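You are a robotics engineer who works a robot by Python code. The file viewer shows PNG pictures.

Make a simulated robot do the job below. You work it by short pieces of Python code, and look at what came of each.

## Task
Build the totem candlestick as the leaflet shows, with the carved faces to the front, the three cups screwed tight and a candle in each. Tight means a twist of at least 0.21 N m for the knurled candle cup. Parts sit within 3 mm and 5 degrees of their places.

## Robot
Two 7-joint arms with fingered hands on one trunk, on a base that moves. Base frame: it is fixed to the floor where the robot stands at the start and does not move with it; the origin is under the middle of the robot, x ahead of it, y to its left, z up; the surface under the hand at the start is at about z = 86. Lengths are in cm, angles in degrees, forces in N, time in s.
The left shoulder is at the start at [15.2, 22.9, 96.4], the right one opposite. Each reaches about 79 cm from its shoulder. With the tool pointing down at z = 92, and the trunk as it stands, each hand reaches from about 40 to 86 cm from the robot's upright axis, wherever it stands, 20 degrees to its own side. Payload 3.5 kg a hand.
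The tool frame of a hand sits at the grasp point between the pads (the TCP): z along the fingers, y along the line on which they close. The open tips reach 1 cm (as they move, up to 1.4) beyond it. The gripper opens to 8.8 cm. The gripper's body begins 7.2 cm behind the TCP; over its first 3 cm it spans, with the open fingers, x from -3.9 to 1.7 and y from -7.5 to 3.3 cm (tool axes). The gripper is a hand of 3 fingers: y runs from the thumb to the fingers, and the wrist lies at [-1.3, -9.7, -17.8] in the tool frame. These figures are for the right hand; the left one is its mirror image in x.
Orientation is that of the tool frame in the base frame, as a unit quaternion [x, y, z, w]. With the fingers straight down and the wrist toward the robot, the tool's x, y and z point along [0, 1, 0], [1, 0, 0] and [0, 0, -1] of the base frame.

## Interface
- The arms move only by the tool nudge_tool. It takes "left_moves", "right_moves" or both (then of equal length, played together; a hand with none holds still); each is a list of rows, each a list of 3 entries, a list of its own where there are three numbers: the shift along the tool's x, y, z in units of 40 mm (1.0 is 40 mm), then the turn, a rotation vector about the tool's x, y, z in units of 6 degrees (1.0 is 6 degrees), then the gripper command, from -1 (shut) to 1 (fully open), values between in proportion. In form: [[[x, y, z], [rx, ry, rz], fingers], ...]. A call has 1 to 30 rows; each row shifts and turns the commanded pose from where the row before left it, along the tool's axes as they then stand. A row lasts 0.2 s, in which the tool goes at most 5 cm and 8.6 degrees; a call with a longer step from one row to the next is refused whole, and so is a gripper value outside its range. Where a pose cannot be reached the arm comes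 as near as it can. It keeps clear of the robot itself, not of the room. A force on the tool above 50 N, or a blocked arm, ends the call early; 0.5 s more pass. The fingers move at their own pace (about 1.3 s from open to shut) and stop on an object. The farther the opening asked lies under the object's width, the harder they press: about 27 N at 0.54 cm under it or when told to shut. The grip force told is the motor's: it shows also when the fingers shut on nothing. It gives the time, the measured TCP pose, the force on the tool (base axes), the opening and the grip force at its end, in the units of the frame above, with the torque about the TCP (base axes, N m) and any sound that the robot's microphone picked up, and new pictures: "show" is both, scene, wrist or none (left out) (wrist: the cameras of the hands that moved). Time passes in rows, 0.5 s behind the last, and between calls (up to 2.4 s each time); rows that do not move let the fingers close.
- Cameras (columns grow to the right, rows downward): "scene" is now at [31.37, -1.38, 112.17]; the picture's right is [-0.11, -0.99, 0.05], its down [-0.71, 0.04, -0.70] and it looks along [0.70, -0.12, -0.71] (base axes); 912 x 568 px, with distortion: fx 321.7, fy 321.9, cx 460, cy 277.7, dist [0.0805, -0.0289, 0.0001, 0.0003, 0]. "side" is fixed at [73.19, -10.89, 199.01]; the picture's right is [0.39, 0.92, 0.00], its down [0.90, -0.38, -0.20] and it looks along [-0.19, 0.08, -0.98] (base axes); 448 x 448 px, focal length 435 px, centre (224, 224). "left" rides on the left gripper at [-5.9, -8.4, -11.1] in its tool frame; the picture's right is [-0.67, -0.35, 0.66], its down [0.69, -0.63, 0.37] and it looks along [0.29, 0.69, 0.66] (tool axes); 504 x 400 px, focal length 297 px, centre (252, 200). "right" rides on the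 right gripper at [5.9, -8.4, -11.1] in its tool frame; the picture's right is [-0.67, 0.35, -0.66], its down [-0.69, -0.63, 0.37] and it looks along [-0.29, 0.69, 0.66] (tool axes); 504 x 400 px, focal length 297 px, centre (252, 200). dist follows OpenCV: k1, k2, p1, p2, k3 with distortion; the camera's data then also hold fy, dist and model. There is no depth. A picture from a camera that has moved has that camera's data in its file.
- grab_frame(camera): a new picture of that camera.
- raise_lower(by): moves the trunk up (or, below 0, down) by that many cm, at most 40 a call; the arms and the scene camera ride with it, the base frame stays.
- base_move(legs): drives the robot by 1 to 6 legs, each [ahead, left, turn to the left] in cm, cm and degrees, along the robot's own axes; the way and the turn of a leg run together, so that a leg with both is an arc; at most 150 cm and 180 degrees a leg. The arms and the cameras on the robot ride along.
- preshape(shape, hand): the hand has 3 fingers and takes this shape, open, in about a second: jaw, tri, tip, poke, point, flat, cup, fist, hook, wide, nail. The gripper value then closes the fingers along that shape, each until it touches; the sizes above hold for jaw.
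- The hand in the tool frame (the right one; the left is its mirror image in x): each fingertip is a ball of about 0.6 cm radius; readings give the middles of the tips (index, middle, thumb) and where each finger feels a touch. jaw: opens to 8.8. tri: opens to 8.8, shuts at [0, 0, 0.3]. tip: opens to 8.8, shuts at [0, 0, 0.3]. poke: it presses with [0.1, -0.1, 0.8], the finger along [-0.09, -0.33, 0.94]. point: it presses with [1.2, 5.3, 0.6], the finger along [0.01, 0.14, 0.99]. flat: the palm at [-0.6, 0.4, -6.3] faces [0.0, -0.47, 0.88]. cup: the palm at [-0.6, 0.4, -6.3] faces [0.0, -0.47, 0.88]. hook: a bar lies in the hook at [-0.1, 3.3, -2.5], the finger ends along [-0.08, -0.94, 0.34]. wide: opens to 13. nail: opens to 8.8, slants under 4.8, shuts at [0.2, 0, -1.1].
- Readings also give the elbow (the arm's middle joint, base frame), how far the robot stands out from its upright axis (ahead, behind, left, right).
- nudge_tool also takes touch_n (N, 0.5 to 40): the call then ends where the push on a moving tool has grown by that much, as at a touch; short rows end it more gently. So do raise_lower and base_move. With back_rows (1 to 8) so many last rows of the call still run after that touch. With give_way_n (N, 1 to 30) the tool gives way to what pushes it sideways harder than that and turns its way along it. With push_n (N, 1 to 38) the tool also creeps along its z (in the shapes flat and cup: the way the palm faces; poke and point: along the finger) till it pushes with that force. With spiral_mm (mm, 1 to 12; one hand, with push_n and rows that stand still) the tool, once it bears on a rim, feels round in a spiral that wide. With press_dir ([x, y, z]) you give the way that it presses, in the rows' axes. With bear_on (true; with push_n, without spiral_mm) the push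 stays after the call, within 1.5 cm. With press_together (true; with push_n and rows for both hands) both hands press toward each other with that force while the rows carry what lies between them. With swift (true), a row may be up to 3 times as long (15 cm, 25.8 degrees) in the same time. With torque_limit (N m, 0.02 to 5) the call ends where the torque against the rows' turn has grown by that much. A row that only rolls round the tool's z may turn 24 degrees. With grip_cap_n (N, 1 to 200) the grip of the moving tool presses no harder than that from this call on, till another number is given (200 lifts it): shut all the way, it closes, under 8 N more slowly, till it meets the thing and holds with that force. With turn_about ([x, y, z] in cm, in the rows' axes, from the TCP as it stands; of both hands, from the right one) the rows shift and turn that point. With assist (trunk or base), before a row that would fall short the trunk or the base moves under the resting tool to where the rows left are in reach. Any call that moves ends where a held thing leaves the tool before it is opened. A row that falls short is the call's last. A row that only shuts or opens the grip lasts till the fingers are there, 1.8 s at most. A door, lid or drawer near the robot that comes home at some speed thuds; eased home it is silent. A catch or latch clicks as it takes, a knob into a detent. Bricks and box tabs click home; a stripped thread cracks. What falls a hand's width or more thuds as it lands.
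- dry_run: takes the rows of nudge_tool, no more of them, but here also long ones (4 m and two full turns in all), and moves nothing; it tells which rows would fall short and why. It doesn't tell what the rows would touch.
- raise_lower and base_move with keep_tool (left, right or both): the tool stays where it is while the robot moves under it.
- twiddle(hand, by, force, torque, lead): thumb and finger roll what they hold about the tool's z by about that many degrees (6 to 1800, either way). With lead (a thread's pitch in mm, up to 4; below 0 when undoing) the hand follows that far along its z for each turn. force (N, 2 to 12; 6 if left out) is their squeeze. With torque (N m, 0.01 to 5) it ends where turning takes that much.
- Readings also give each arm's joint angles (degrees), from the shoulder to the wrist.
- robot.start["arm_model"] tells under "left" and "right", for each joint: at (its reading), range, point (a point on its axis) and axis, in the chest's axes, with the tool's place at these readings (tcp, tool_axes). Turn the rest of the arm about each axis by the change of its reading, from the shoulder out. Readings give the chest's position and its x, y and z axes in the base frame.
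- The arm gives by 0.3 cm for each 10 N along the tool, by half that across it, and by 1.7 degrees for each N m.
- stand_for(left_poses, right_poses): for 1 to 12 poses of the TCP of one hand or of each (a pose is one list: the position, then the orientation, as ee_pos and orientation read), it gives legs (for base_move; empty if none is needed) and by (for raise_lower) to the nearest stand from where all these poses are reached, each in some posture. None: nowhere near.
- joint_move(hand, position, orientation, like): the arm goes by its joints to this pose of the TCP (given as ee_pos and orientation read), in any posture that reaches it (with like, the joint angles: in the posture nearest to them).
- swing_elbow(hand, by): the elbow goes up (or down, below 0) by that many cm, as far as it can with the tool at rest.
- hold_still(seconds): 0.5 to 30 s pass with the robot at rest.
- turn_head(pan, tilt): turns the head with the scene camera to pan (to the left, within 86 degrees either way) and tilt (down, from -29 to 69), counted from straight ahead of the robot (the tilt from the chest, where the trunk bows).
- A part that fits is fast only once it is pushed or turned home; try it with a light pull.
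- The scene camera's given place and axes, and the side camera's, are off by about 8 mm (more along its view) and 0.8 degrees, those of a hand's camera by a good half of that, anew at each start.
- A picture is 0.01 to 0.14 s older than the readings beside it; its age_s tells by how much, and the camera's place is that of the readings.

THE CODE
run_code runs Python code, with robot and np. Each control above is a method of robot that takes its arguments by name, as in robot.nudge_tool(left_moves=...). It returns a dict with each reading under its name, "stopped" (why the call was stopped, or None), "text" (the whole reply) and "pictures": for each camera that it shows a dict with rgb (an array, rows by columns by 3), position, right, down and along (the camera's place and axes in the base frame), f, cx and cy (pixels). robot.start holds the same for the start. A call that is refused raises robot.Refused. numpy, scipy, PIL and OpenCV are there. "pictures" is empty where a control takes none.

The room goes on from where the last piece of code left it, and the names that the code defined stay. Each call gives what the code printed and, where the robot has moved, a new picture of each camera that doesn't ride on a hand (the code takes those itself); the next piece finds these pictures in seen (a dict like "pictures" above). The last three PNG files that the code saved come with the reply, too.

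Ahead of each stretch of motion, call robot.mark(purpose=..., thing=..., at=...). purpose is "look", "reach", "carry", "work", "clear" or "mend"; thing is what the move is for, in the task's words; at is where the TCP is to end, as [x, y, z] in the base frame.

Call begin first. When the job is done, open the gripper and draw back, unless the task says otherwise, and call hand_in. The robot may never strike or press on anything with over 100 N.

Request:
begin()

```text
The code runs in /workdir/runs/start0.
clock: 0.0
left_ee_pos: [44.82, 9.06, 112.04]
left_orientation: [0.706, 0.708, -0.001, -0.001]
left_wrist_force: [0.2, 0.2, 1.0]
left_wrist_torque: [0.03, -0.01, 0.01]
left_gripper_width: 8.76
left_gripper_force: 0.1
left_shape: jaw
left_fingertips: [[-0.53, 4.97, 0.24], [0.83, 5.05, 0.35], [-0.01, -5.01, 0.09]]
left_joint angles: [165.8, 66.3, -78.2, 103.8, 153.7, -127.3, 119.6]
left_elbow: [30.44, 36.56, 118.58]
right_ee_pos: [39.05, -30.95, 109.75]
right_orientation: [0.707, 0.707, 0.0, -0.001]
right_wrist_force: [0.0, -0.1, -0.3]
right_wrist_torque: [-0.02, 0.01, 0.02]
right_gripper_width: 8.74
right_gripper_force: 0.1
right_shape: jaw
right_fingertips: [[0.48, 4.86, 0.26], [-0.89, 4.98, 0.27], [-0.02, -5.05, 0.01]]
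right_joint angles: [51.0, 118.5, 36.0, 110.4, 164.5, -131.0, 93.1]
right_elbow: [17.2, -49.68, 108.45]
trunk travel left (down, up): [-5.0, 40.5]
robot x, y, heading: [0.11, 0.27, 0.0]
stands out: [51.2, 24.7, 42.7, 57.0]
chest position: [9.96, -0.15, 94.78]
chest axes: [[0.9083, 0.0003, -0.4183], [0.0, 1.0, 0.0008], [0.4183, -0.0007, 0.9083]]
head pan, tilt: [-7.2, 20.7]
at 0 s; pictures: scene, side
```

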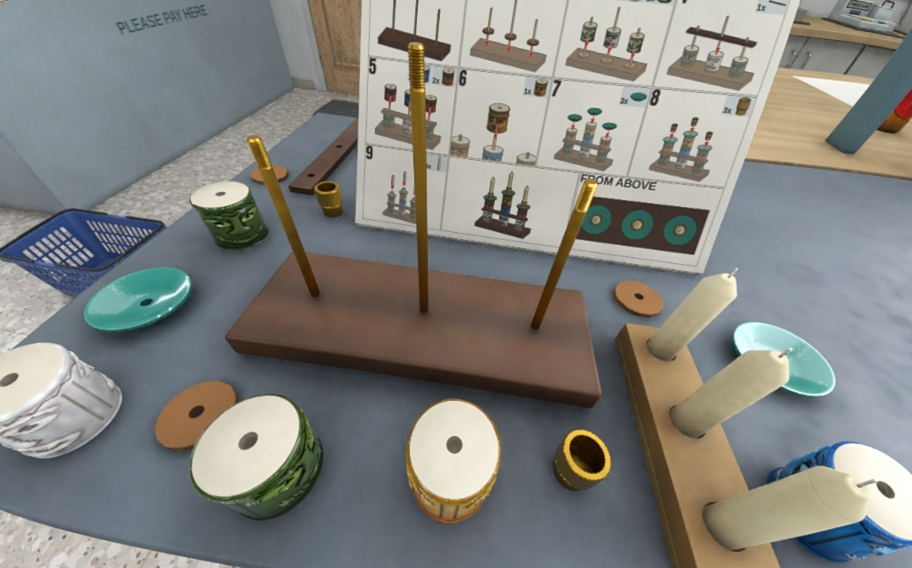

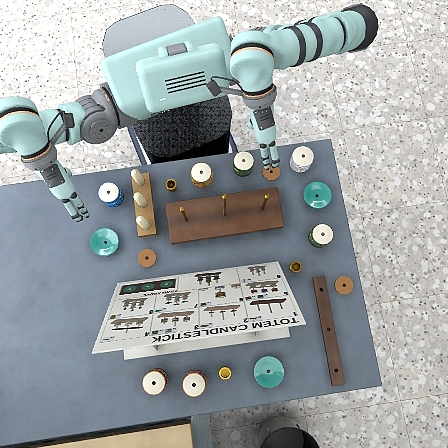

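```python
import numpy as np, cv2, os
from PIL import Image
print(os.getcwd())
st=robot.start
for k,v in st.items():
    if k not in ('pictures','text'): print(k, v)
for k,p in st['pictures'].items():
    print(k,{a:b for a,b in p.items() if a!='rgb'}, p['rgb'].shape)
def save(name,rgb,scale=1,crop=None):
    im=Image.fromarray(np.asarray(rgb).astype(np.uint8))
    if crop: im=im.crop(crop)
    if scale!=1: im=im.resize((int(im.width*scale),int(im.height*scale)),Image.LANCZOS)
    im.save(name)
save('a.png',st['pictures']['scene']['rgb'],3,(340,0,810,290))
save('b.png',st['pictures']['side']['rgb'],4,(70,120,400,420))
```

```text
/workdir/runs/start0
stopped None
clock 0.0
left_ee_pos [44.82, 9.06, 112.04]
left_orientation [0.706, 0.708, -0.001, -0.001]
left_wrist_force [0.2, 0.2, 1.0]
left_wrist_torque [0.03, -0.01, 0.01]
left_gripper_width 8.76
left_gripper_force 0.1
left_shape jaw
left_fingertips [[-0.53, 4.97, 0.24], [0.83, 5.05, 0.35], [-0.01, -5.01, 0.09]]
left_joint angles [165.8, 66.3, -78.2, 103.8, 153.7, -127.3, 119.6]
left_elbow [30.44, 36.56, 118.58]
right_ee_pos [39.05, -30.95, 109.75]
right_orientation [0.707, 0.707, 0.0, -0.001]
right_wrist_force [0.0, -0.1, -0.3]
right_wrist_torque [-0.02, 0.01, 0.02]
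right_gripper_width 8.74
right_gripper_force 0.1
right_shape jaw
right_fingertips [[0.48, 4.86, 0.26], [-0.89, 4.98, 0.27], [-0.02, -5.05, 0.01]]
right_joint angles [51.0, 118.5, 36.0, 110.4, 164.5, -131.0, 93.1]
right_elbow [17.2, -49.68, 108.45]
trunk travel left (down, up) [-5.0, 40.5]
robot x, y, heading [0.11, 0.27, 0.0]
stands out [51.2, 24.7, 42.7, 57.0]
chest position [9.96, -0.15, 94.78]
chest axes [[0.9083, 0.0003, -0.4183], [0.0, 1.0, 0.0008], [0.4183, -0.0007, 0.9083]]
head pan, tilt [-7.2, 20.7]
arm_model {'left': {'at': [165.78, 66.26, -78.24, 103.76, 153.73, -127.31, 119.6], 'range': [[-66.0, 170.0], [-23.0, 147.0], [-147.0, 147.0], [2.0, 144.0], [-164.0, 164.0], [-164.0, 164.0], [-172.0, 172.0]], 'point': [[3.59, 17.37, -0.01], [4.06, 22.96, 3.73], [5.49, 27.79, 11.23], [8.76, 36.63, 30.3], [8.68, 28.94, 36.03], [7.61, 10.62, 42.46], [12.46, 10.62, 39.86]], 'axis': [[0.0009, -0.9556, -0.2948], [-0.9703, -0.0721, 0.2308], [-0.1577, -0.5346, -0.8303], [0.9873, -0.101, -0.1225], [0.0554, 0.9422, -0.3306], [-0.796, 0.4272, -0.4289], [-0.882, 0.0003, 0.4712]], 'slides': [False, False, False, False, False, False, False], 'tcp': [23.88, 9.35, 30.4], 'tool_axes': [[-0.0001, 1.0, -0.0009], [0.9071, 0.0005, 0.4209], [0.4209, -0.0008, -0.9071]]}, 'right': {'at': [50.95, 118.49, 35.99, 110.35, 164.53, -130.97, 93.06], 'range': [[-66.0, 170.0], [-23.0, 147.0], [-147.0, 147.0], [2.0, 144.0], [-164.0, 164.0], [-164.0, 164.0], [-172.0, 172.0]], 'point': [[3.58, -17.23, 0.01], [5.12, -23.75, 0.73], [3.73, -31.88, 4.41], [0.65, -49.68, 15.64], [1.28, -45.39, 24.2], [3.39, -31.95, 38.08], [8.24, -31.95, 35.49]], 'axis': [[-0.0015, -0.9551, 0.2962], [-0.627, -0.2298, -0.7443], [-0.1541, -0.9, 0.4077], [-0.9863, 0.1646, -0.0094], [0.1086, 0.6914, 0.7143], [0.8488, 0.046, 0.5267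], [0.8819, -0.0007, -0.4715]], 'slides': [False, False, False, False, False, False, False], 'tcp': [19.66, -30.7, 26.02], 'tool_axes': [[0.0005, 1.0, -0.0004], [0.9073, -0.0003, 0.4206], [0.4206, -0.0006, -0.9073]]}}
scene {'position': array([ 31.37,  -1.38, 112.17]), 'right': array([-0.1135, -0.9922,  0.0515]), 'down': array([-0.7096,  0.0447, -0.7032]), 'along': array([ 0.6954, -0.1164, -0.7091]), 'f': 321.7, 'cx': 460.0, 'cy': 277.7, 'fy': 321.9, 'dist': array([ 0.0805, -0.0289,  0.0001,  0.0003,  0.    ]), 'model': 'radial', 'age_s': 0.095} (568, 912, 3)
right {'position': array([ 30.71, -24.89, 121.02]), 'right': array([ 0.3485, -0.6703,  0.6552]), 'down': array([-0.6301, -0.685 , -0.3656]), 'along': array([ 0.6938, -0.2855, -0.6611]), 'f': 297.3, 'cx': 252.0, 'cy': 200.0, 'age_s': 0.065} (400, 504, 3)
left {'position': array([ 36.15,   3.35, 123.13]), 'right': array([-0.3488, -0.6697, -0.6555]), 'down': array([-0.6304,  0.6853, -0.3648]), 'along': array([ 0.6935,  0.2859, -0.6612]), 'f': 297.3, 'cx': 252.0, 'cy': 200.0, 'age_s': 0.072} (400, 504, 3)
side {'position': array([ 73.19, -10.89, 199.01]), 'right': array([0.3887, 0.9214, 0.    ]), 'down': array([ 0.902 , -0.3805, -0.2039]), 'along': array([-0.1878,  0.0792, -0.979 ]), 'f': 435.3, 'cx': 224.0, 'cy': 224.0, 'age_s': 0.086} (448, 448, 3)
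at 0 s; pictures: a.png, b.png
```

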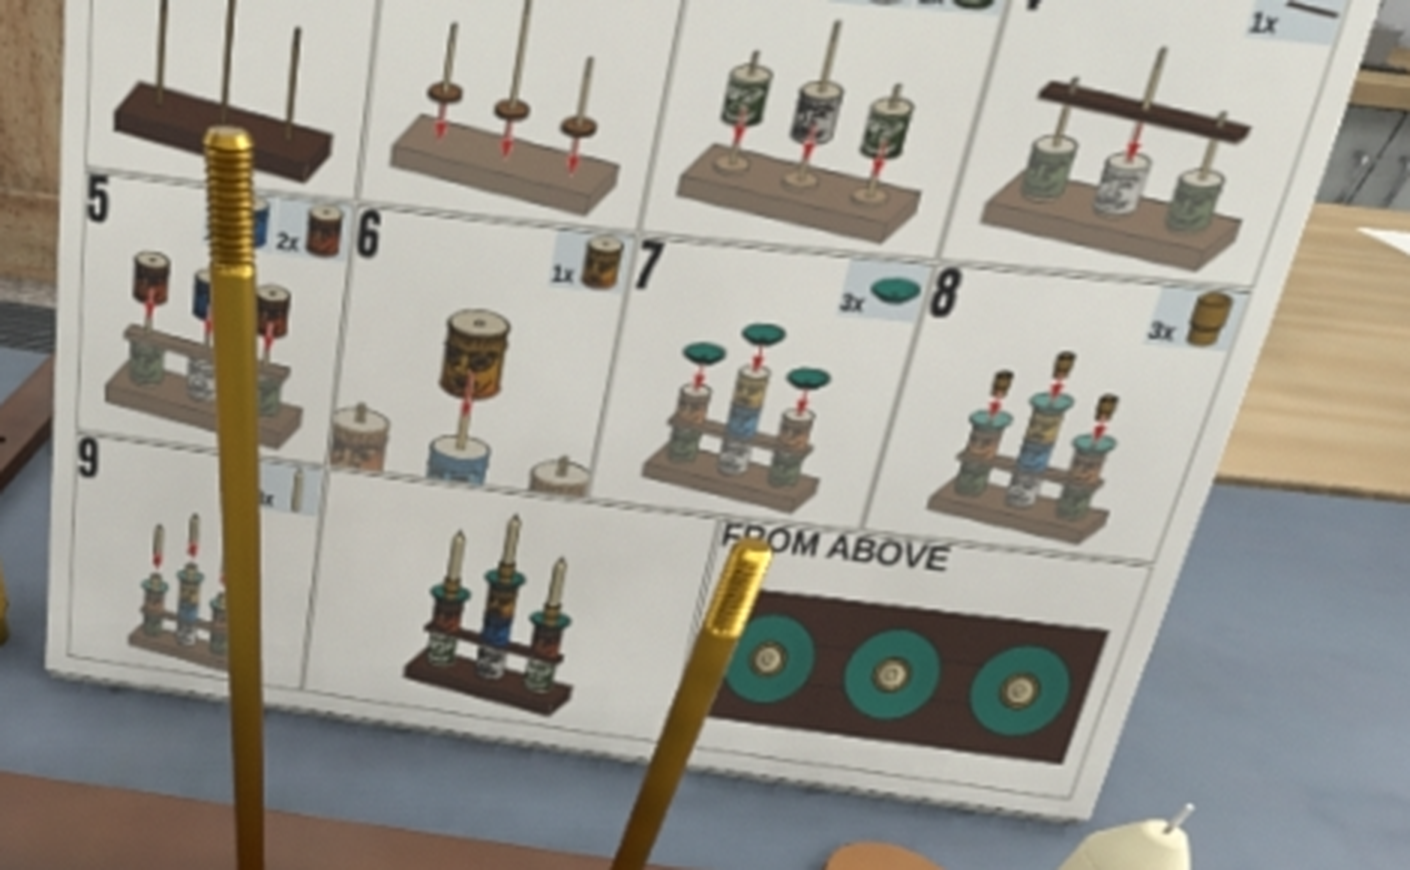

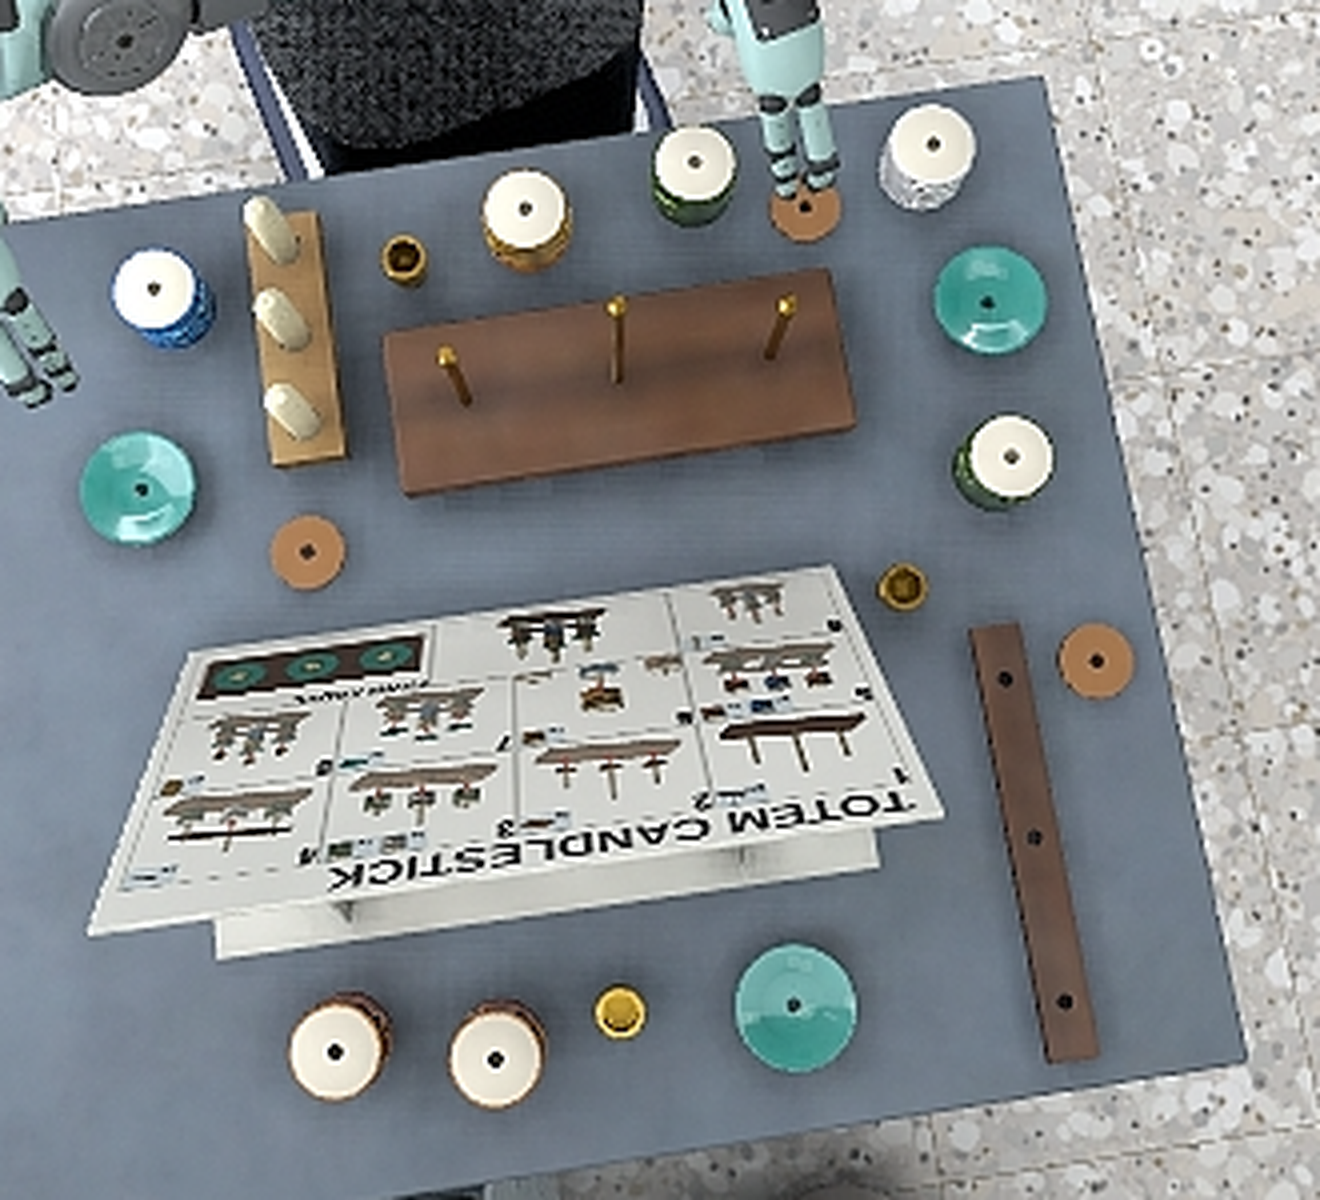

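```python
save('a.png',st['pictures']['left']['rgb'],2.4)
save('b.png',st['pictures']['right']['rgb'],2.4)
save('c.png',st['pictures']['scene']['rgb'],1.7)
```

```text
at 0 s; pictures: a.png, b.png, c.png
```

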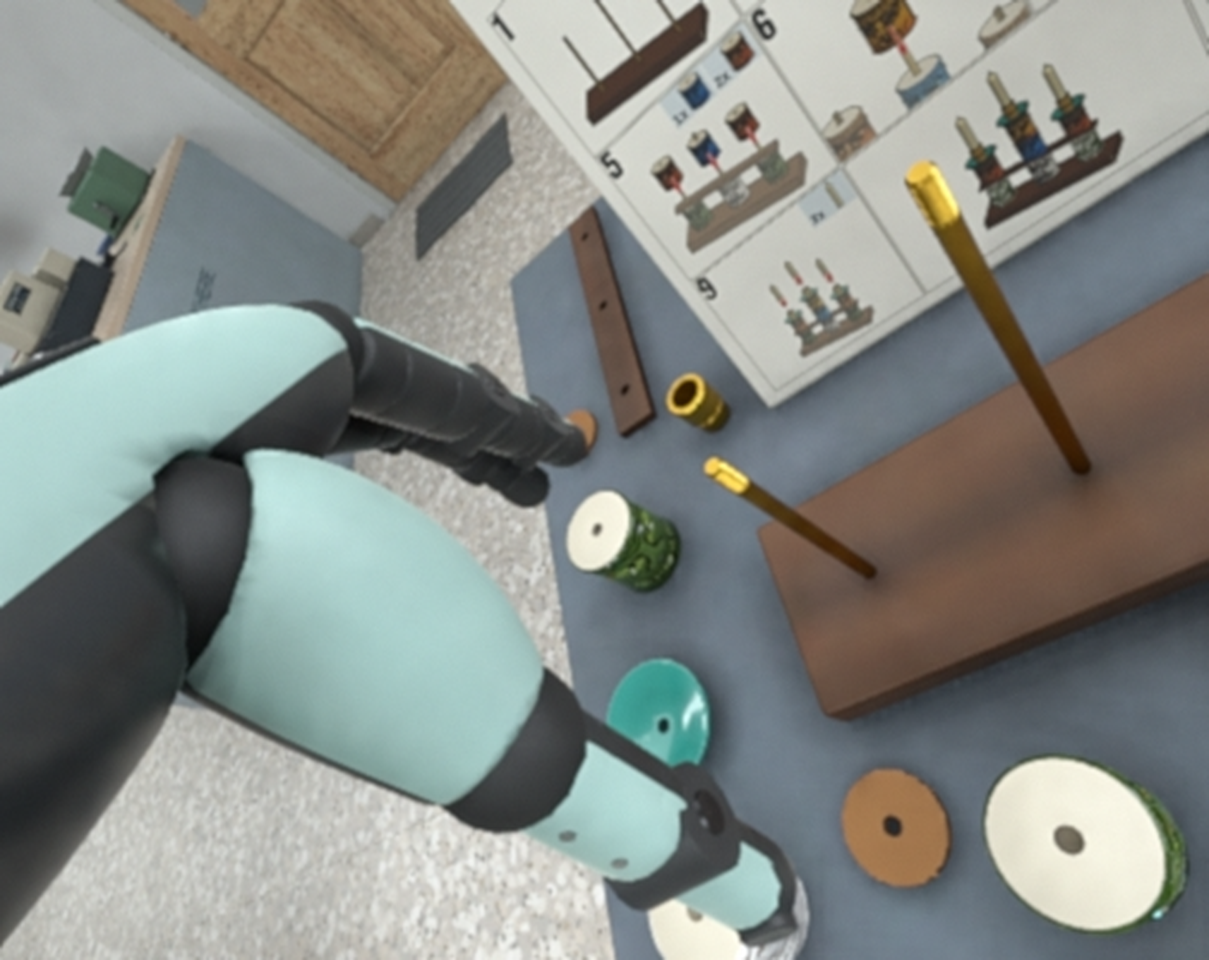

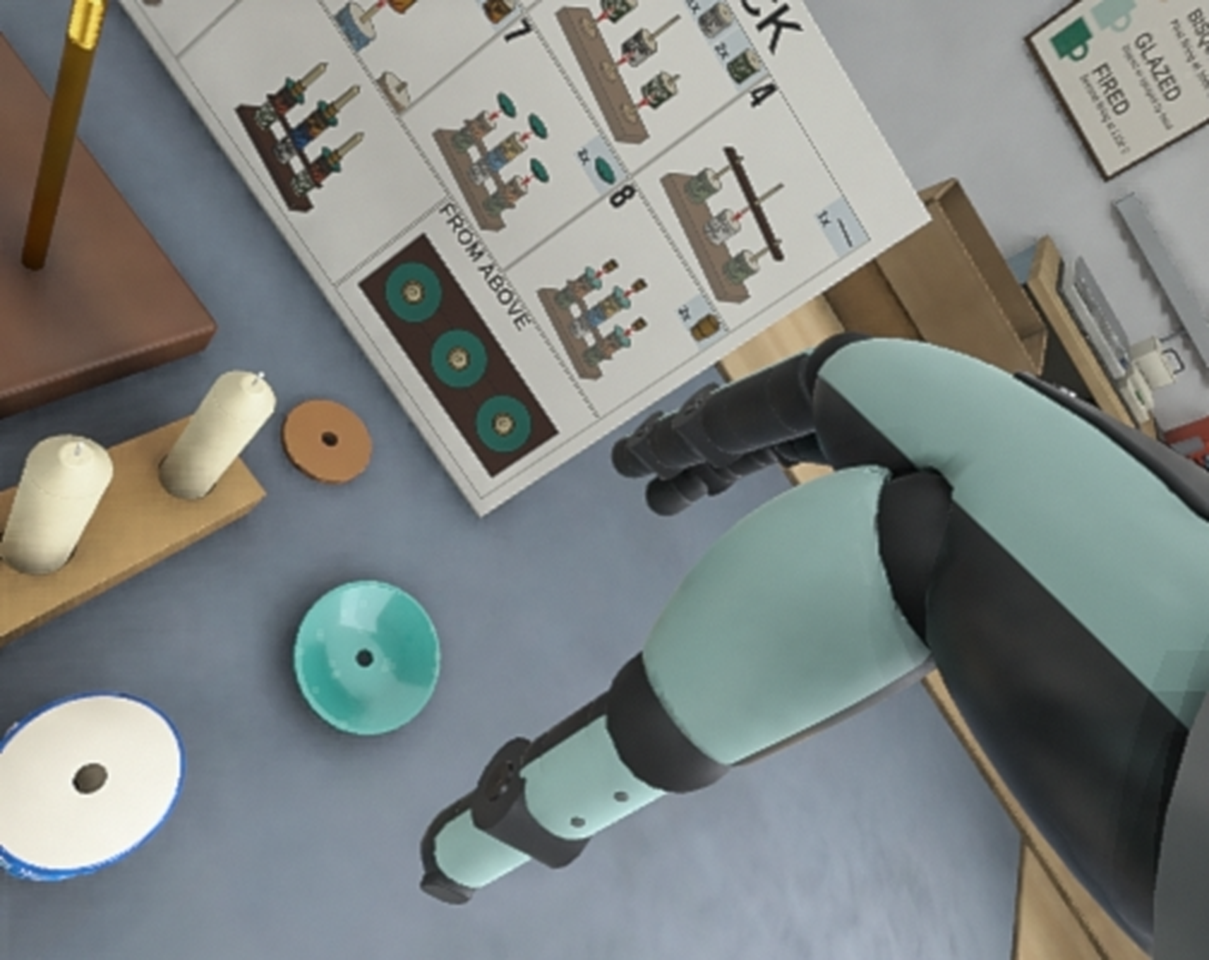

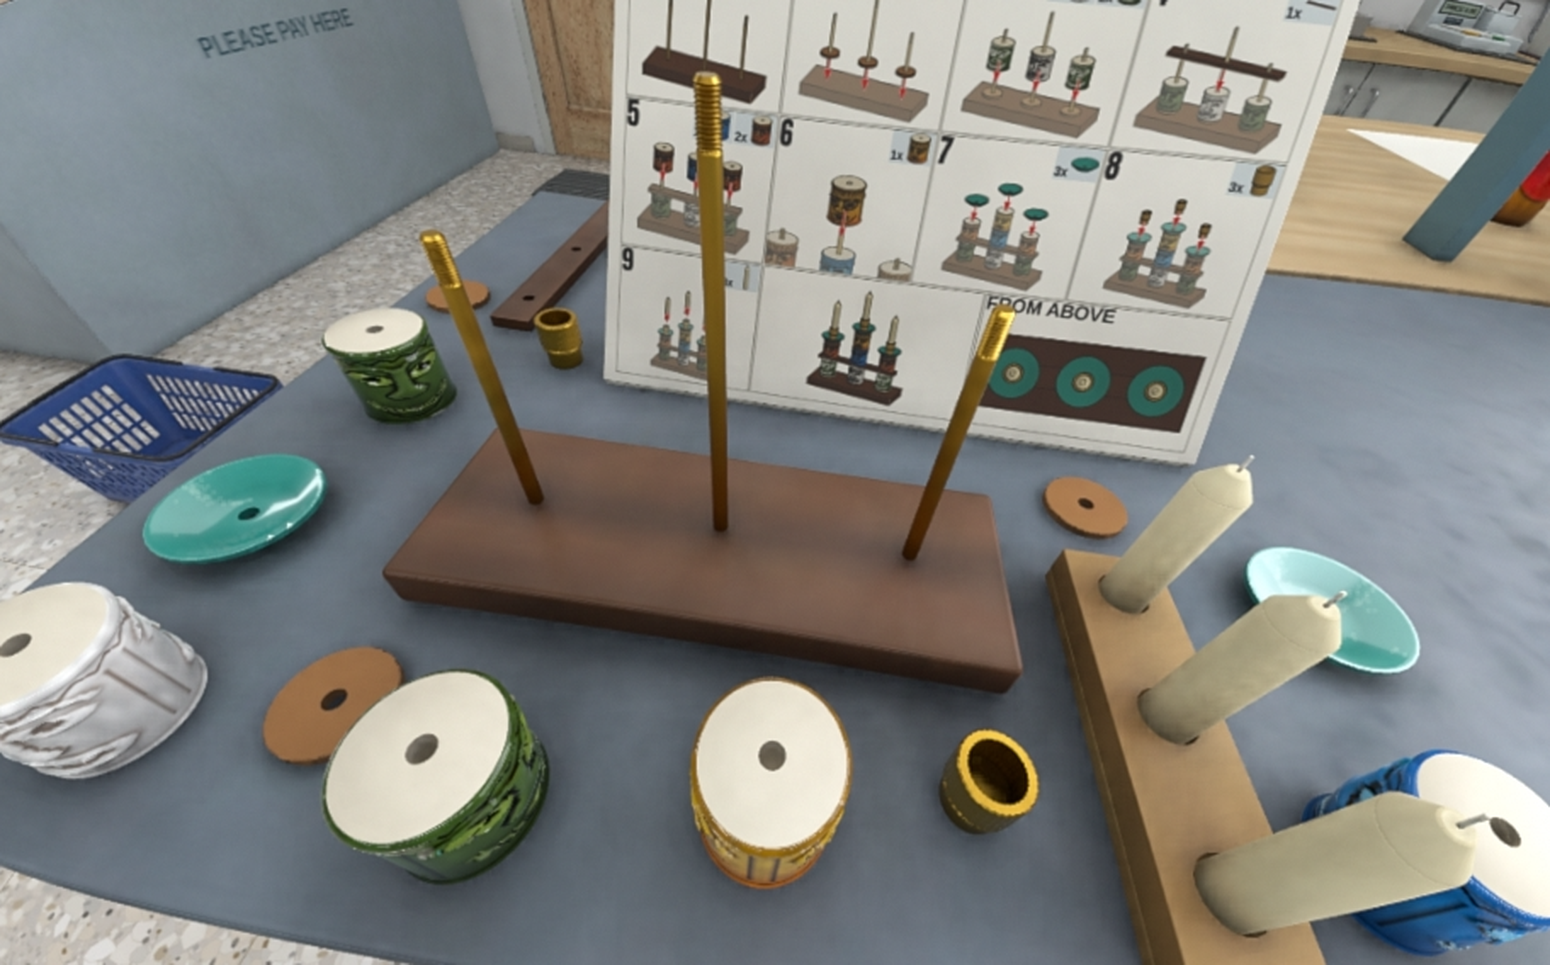

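```python
from scipy.spatial.transform import Rotation as Rot
from scipy.optimize import least_squares
from PIL import ImageDraw, ImageFont
import pickle, time
np.set_printoptions(precision=2,suppress=True,linewidth=160)
def unit(v): v=np.asarray(v,float); return v/np.linalg.norm(v)
class Cam:
    def __init__(s,p,name=None):
        s.name=name; s.rgb=np.asarray(p['rgb']); s.p=np.array(p['position'],float)
        R=np.array([p['right'],p['down'],p['along']],float).T
        u,_,vt=np.linalg.svd(R); s.R=u@vt
        s.p0=s.p.copy(); s.R0=s.R.copy()
        s.K=np.array([[p['f'],0,p['cx']],[0,p.get('fy',p['f']),p['cy']],[0,0,1.]])
        s.d=np.array(p.get('dist',np.zeros(5)),float)
    def proj(s,P,R=None,p=None):
        R=s.R if R is None else R; p=s.p if p is None else p
        P=np.asarray(P,float); q=(P-p)@R
        x=q[...,0]/q[...,2]; y=q[...,1]/q[...,2]; r2=x*x+y*y
        k1,k2,p1,p2,k3=s.d
        g=1+k1*r2+k2*r2**2+k3*r2**3
        xd=x*g+2*p1*x*y+p2*(r2+2*x*x); yd=y*g+p1*(r2+2*y*y)+2*p2*x*y
        return np.stack([s.K[0,0]*xd+s.K[0,2],s.K[1,1]*yd+s.K[1,2]],-1)
    def norm(s,uv):
        uv=np.asarray(uv,float); xd=(uv[...,0]-s.K[0,2])/s.K[0,0]; yd=(uv[...,1]-s.K[1,2])/s.K[1,1]
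        x=xd.copy(); y=yd.copy(); k1,k2,p1,p2,k3=s.d
        if np.any(s.d):
            for i in range(30):
                r2=x*x+y*y; g=1+k1*r2+k2*r2**2+k3*r2**3
                x=(xd-2*p1*x*y-p2*(r2+2*x*x))/g; y=(yd-p1*(r2+2*y*y)-2*p2*x*y)/g
        return np.stack([x,y,np.ones_like(x)],-1)
    def ray(s,uv):
        d=s.norm(uv)@s.R.T; return d/np.linalg.norm(d,axis=-1,keepdims=True)
    def onz(s,uv,z):
        d=s.ray(uv); t=(z-s.p[2])/d[...,2]; return s.p+d*t[...,None]
def tri(obs):
    A=np.zeros((3,3)); b=np.zeros(3)
    for c,uv in obs:
        d=c.ray(uv); M=np.eye(3)-np.outer(d,d); A+=M; b+=M@c.p
    P=np.linalg.solve(A,b); return P
def zoom(c,box,scale,pts=None,lines=None,grid=True,gamma=1):
    rgb=c.rgb if hasattr(c,'rgb') else c
    x0,y0,x1,y1=[int(v) for v in box]
    a=np.asarray(Image.fromarray(rgb).crop((x0,y0,x1,y1)))
    if gamma!=1: a=(255*(a/255.)**gamma).astype(np.uint8)
    im=Image.fromarray(a).resize((int((x1-x0)*scale),int((y1-y0)*scale)),Image.BICUBIC)
    d=ImageDraw.Draw(im)
    f=lambda p:((p[0]+0.5-x0)*scale,(p[1]+0.5-y0)*scale)
    if grid:
        stp=10 if scale>=5 else (20 if scale>=2.5 else 50)
        for x in range((x0//stp+1)*stp,x1,stp):
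            X=f((x,0))[0]; d.line([(X,0),(X,6)],fill=(255,0,0)); d.text((X-8,7),str(x),fill=(255,0,0))
        for y in range((y0//stp+1)*stp,y1,stp):
            Y=f((0,y))[1]; d.line([(0,Y),(6,Y)],fill=(255,0,0)); d.text((8,Y-5),str(y),fill=(255,0,0))
    if lines is not None:
        for L in lines: d.line([f(p) for p in L],fill=(255,0,255),width=1)
    if pts is not None:
        for p in pts:
            X,Y=f(p); d.line([(X-4,Y),(X+4,Y)],fill=(255,0,0)); d.line([(X,Y-4),(X,Y+4)],fill=(255,0,0))
    return im
def sheet(ims,name,cols=None):
    cols=cols or len(ims); w=max(i.width for i in ims)+4; h=max(i.height for i in ims)+4
    S=Image.new('RGB',(w*cols,h*((len(ims)+cols-1)//cols)),(0,0,0))
    for k,i in enumerate(ims): S.paste(i,((k%cols)*w,(k//cols)*h))
    S.save(name)
C0={k:Cam(p,k) for k,p in st['pictures'].items()}
side=lambda x,y:(70+x/4-0.5,120+y/4-0.5)
sc=lambda x,y:(x/1.7-0.5,y/1.7-0.5)
h=lambda x,y:(x/2.4-0.5,y/2.4-0.5)
F={
'w1':dict(side=side(805,207),scene=sc(334,698),left=h(892,825)),
'w2':dict(side=side(307,552),scene=sc(1086,503),right=h(329,439)),
'g1':dict(side=side(694,162),scene=sc(421,748),left=h(1069,839)),
'g2':dict(side=side(1011,457),scene=sc(375,329),left=h(597,529)),
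'wh':dict(side=side(933,144),scene=sc(14,644)),
'ye':dict(side=side(525,208),scene=sc(771,755)),
'bl':dict(side=side(154,289),scene=sc(1504,831),right=h(90,777)),
'd1':dict(side=side(987,302),scene=sc(248,513),left=h(663,725)),
'd2':dict(side=side(142,489),right=h(365,658)),
'bar0':dict(side=side(1005,679),scene=sc(528,297),left=h(625,390)),
'bar1':dict(side=side(1034,837),scene=sc(576,249),left=h(602,305)),
'bar2':dict(side=side(1065,1002),left=h(584,237)),
'c1':dict(side=side(404,257),scene=sc(996,772)),
'c2':dict(side=side(903,586),scene=sc(556,319),left=h(686,392)),
'rLt':dict(side=side(787,305),scene=sc(431,234),left=h(714,466)),
'rMt':dict(side=side(617,305),scene=sc(706,77),left=h(921,175)),
'rRt':dict(side=side(447,356),scene=sc(1003,310)),
'rLb':dict(side=side(771,356),scene=sc(535,500),left=h(870,573)),
'rMb':dict(side=side(617,379),scene=sc(720,527),left=h(1080,467)),
'rRb':dict(side=side(466,402),scene=sc(909,555),right=h(34,261)),
'lfBL':dict(side=side(833,565),scene=sc(604,381),left=h(772,405)),
'lfBR':dict(side=side(191,653),scene=sc(1194,463),right=h(481,516)),
'lfTR':dict(side=side(88,935),right=h(931,221)),
}
for n,o in F.items():
    P=tri([(C0[k],uv) for k,uv in o.items()])
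    print(n,P,{k:np.round(C0[k].proj(P)-uv,1).tolist() for k,uv in o.items()})
for n,uv,z in [('r1',side(335,1052),91),('r2',side(495,1059),91),('c3',side(620,1012),89),('d3',side(794,1005),86.5),('w3',side(1097,661),86.3),('tFL',side(1042,76),86),('tBL',side(1248,1060),86),('tF',side(0,222),86),('tB',side(100,1190),86),('lfTL',side(944,816),115)]:
    print(n,C0['side'].onz(uv,z))
```

```text
w1 [43.69 14.85 87.85] {'side': [-0.9, 1.3], 'scene': [0.8, -4.7], 'left': [0.3, 6.1]}
w2 [ 52.31 -24.    87.6 ] {'side': [-0.8, 1.0], 'scene': [0.2, -4.2], 'right': [-5.4, 1.5]}
g1 [39.36  8.39 92.62] {'side': [-1.1, 1.2], 'scene': [0.8, -6.1], 'left': [0.5, 7.6]}
g2 [64.77 18.84 92.85] {'side': [-0.9, 1.3], 'scene': [0.2, -4.3], 'left': [0.3, 4.4]}
wh [44.08 23.44 92.35] {'side': [-0.2, 0.6], 'scene': [-3.7, 1.1]}
ye [37.7  -2.57 92.38] {'side': [-0.6, 0.1], 'scene': [-2.9, -0.4]}
bl [ 33.89 -26.4   92.26] {'side': [-0.3, 1.6], 'scene': [-1.6, -11.2], 'right': [-14.6, 7.8]}
d1 [54.43 23.22 87.99] {'side': [-0.8, 1.5], 'scene': [0.5, -4.2], 'left': [0.2, 5.0]}
d2 [ 44.5  -32.13  89.05] {'side': [-1.1, 0.3], 'right': [-2.0, -1.5]}
bar0 [77.01 13.56 88.68] {'side': [-1.1, 1.0], 'scene': [0.5, -3.7], 'left': [0.3, 3.9]}
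bar1 [86.4  11.   88.83] {'side': [-1.2, 1.1], 'scene': [0.2, -4.3], 'left': [0.8, 4.1]}
bar2 [95.51  8.35 89.89] {'side': [-1.4, 0.5], 'left': [-1.3, 1.1]}
c1 [ 37.06 -10.84  90.47] {'side': [-0.4, -0.1], 'scene': [-1.9, -0.9]}
c2 [69.33  9.59 91.13] {'side': [-1.2, 1.2], 'scene': [0.3, -4.8], 'left': [0.5, 5.0]}
rLt [ 52.71   8.04 103.57] {'side': [-0.5, 0.8], 'scene': [1.9, -5.2], 'left': [0.1, 5.3]}
rMt [ 50.25  -1.6  108.97] {'side': [-1.4, 0.8], 'scene': [0.2, -8.1], 'left': [-2.5, 8.2]}
rRt [ 47.57 -10.91 103.09] {'side': [-1.2, -0.1], 'scene': [-5.2, -0.5]}
rLb [52.49  8.19 89.99] {'side': [-1.2, 1.1], 'scene': [0.6, -4.4], 'left': [-0.3, 5.5]}
rMb [49.99 -1.44 90.06] {'side': [-1.0, 0.7], 'scene': [1.0, -5.5], 'left': [0.7, 6.5]}
rRb [ 47.75 -11.01  89.62] {'side': [-0.9, 1.7], 'scene': [-0.1, -5.1], 'right': [-10.3, 0.7]}
lfBL [66.22  6.52 87.94] {'side': [-1.7, 1.2], 'scene': [0.5, -4.8], 'left': [-0.1, 5.7]}
lfBR [ 55.37 -33.05  87.58] {'side': [-0.8, 0.6], 'scene': [-0.3, -4.3], 'right': [-4.0, 1.8]}
lfTR [ 69.98 -37.12 112.67] {'side': [-0.7, 0.1], 'right': [-0.8, -0.7]}
r1 [ 81.13 -32.33  91.  ]
r2 [ 85.16 -23.8   91.  ]
c3 [ 85.81 -16.09  89.  ]
d3 [89.89 -6.16 86.5 ]
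w3 [78.22 20.39 86.3 ]
tFL [40.65 34.64 86.  ]
tBL [103.78  18.3   86.  ]
tF [ 22.68 -35.12  86.  ]
tB [ 83.38 -49.31  86.  ]
lfTL [ 80.65   2.61 115.  ]
at 0 s; pictures: none, as the robot has not moved
```

```python
names=list(F); cams=['scene','side','left','right']
sig={'scene':(0.5,0.5),'side':(0.5,0.5),'left':(0.28,0.28),'right':(0.28,0.28)}
P0=np.array([tri([(C0[k],uv) for k,uv in F[n].items()]) for n in names])
def res(x):
    r=[]; cp={}
    for i,k in enumerate(cams):
        c=C0[k]; dx=x[6*i:6*i+6]
        cp[k]=(c.R0@Rot.from_rotvec(np.radians(dx[3:])).as_matrix(), c.p0+c.R0@dx[:3])
        r+=list(dx[:3]/sig[k][0]/np.array([1,1,1.5]))+list(dx[3:]/sig[k][1])
    P=x[24:].reshape(-1,3)
    for n,p in zip(names,P):
        for k,uv in F[n].items():
            w=0.4 if k=='side' else 0.6
            if n[0]=='r' or n[0]=='c': w*=2.5
            r+=list((C0[k].proj(p,*cp[k])-uv)/w)
    return np.array(r)
s=least_squares(res,np.r_[np.zeros(24),P0.ravel()],loss='soft_l1')
print(s.cost, s.x[:24].reshape(4,6))
for i,k in enumerate(cams):
    c=C0[k]; dx=s.x[6*i:6*i+6]
    c.R=c.R0@Rot.from_rotvec(np.radians(dx[3:])).as_matrix(); c.p=c.p0+c.R0@dx[:3]
L=dict(zip(names,s.x[24:].reshape(-1,3)))
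for n in names: print(n,L[n],{k:np.round(C0[k].proj(L[n])-uv,1).tolist() for k,uv in F[n].items()})
c=C0['scene']
sheet([zoom(c,(180,170,280,260),6),zoom(c,(0,335,130,465),4.6),zoom(c,(185,385,335,530),4),zoom(c,(385,390,525,530),4.2),zoom(c,(760,430,912,568),4),zoom(C0['left'],(225,195,295,255),8.5)],'a.png',3)
sheet([zoom(c,(395,35,440,110),10),zoom(c,(235,128,285,185),12),zoom(c,(560,172,610,225),12)],'b.png')
```

```text
10.510969183236206 [[ 0.06 -0.54  0.55  0.23 -0.01 -0.05]
 [-0.19 -0.13 -0.13 -0.55  0.02 -0.04]
 [-0.01 -0.02  0.61 -0.49  0.08  0.07]
 [-0.07  0.09 -0.64 -0.04  0.   -0.05]]
w1 [44.27 14.72 87.69] {'side': [-0.0, -0.0], 'scene': [-0.1, 0.1], 'left': [0.0, -0.2]}
w2 [ 52.93 -24.2   87.27] {'side': [0.2, -0.1], 'scene': [0.0, 0.2], 'right': [0.5, -0.1]}
g1 [39.96  8.28 92.4 ] {'side': [0.0, 0.0], 'scene': [-0.0, -0.0], 'left': [0.1, -0.0]}
g2 [65.32 18.77 92.62] {'side': [0.0, -0.0], 'scene': [-0.0, 0.0], 'left': [0.0, -0.1]}
wh [44.86 22.92 92.52] {'side': [-0.0, 0.1], 'scene': [-0.0, 0.0]}
ye [38.55 -2.9  92.26] {'side': [0.0, -0.0], 'scene': [0.0, 0.0]}
bl [ 34.29 -26.7   91.83] {'side': [0.2, 0.2], 'scene': [0.0, -0.1], 'right': [-0.1, 0.2]}
d1 [54.97 23.09 87.82] {'side': [-0.0, 0.1], 'scene': [-0.1, -0.0], 'left': [0.1, -0.0]}
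d2 [ 44.91 -32.76  87.19] {'side': [-0.2, 0.1], 'right': [-0.2, -0.1]}
bar0 [77.69 13.57 88.34] {'side': [0.1, -0.1], 'scene': [0.2, 0.2], 'left': [-0.2, -0.2]}
bar1 [87.18 11.03 88.4 ] {'side': [0.0, 0.0], 'scene': [0.0, -0.2], 'left': [0.3, 0.2]}
bar2 [96.71  8.57 88.44] {'side': [0.1, -0.0], 'left': [0.1, -0.1]}
c1 [ 37.93 -11.24  90.2 ] {'side': [0.1, 0.0], 'scene': [0.1, 0.0]}
c2 [69.98  9.56 90.78] {'side': [-0.0, 0.1], 'scene': [0.1, -0.4], 'left': [0.2, 0.6]}
rLt [ 53.14   7.95 103.47] {'side': [0.6, -0.8], 'scene': [0.2, 0.2], 'left': [-0.1, -0.5]}
rMt [ 50.69  -1.7  108.79] {'side': [-0.3, -0.5], 'scene': [-0.3, 0.4], 'left': [-0.3, -0.7]}
rRt [ 48.34 -11.33 103.15] {'side': [-1.0, -0.1], 'scene': [-0.4, -0.1]}
rLb [53.09  8.1  89.74] {'side': [-0.2, -0.1], 'scene': [0.2, 0.1], 'left': [-0.4, 0.1]}
rMb [50.7  -1.52 89.59] {'side': [0.4, 0.1], 'scene': [0.4, -0.4], 'left': [0.2, 0.6]}
rRb [ 48.18 -11.06  89.56] {'side': [0.1, -0.4], 'scene': [-0.1, -0.1], 'right': [0.2, 0.2]}
lfBL [66.88  6.51 87.5 ] {'side': [-0.4, 0.2], 'scene': [0.1, -0.2], 'left': [-0.3, 1.5]}
lfBR [ 56.08 -33.43  87.18] {'side': [-0.1, -0.1], 'scene': [-0.1, -0.0], 'right': [0.0, 0.0]}
lfTR [ 70.62 -37.45 112.77] {'side': [-0.1, 0.0], 'right': [-0.1, -0.1]}
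at 0 s; pictures: a.png, b.png
```

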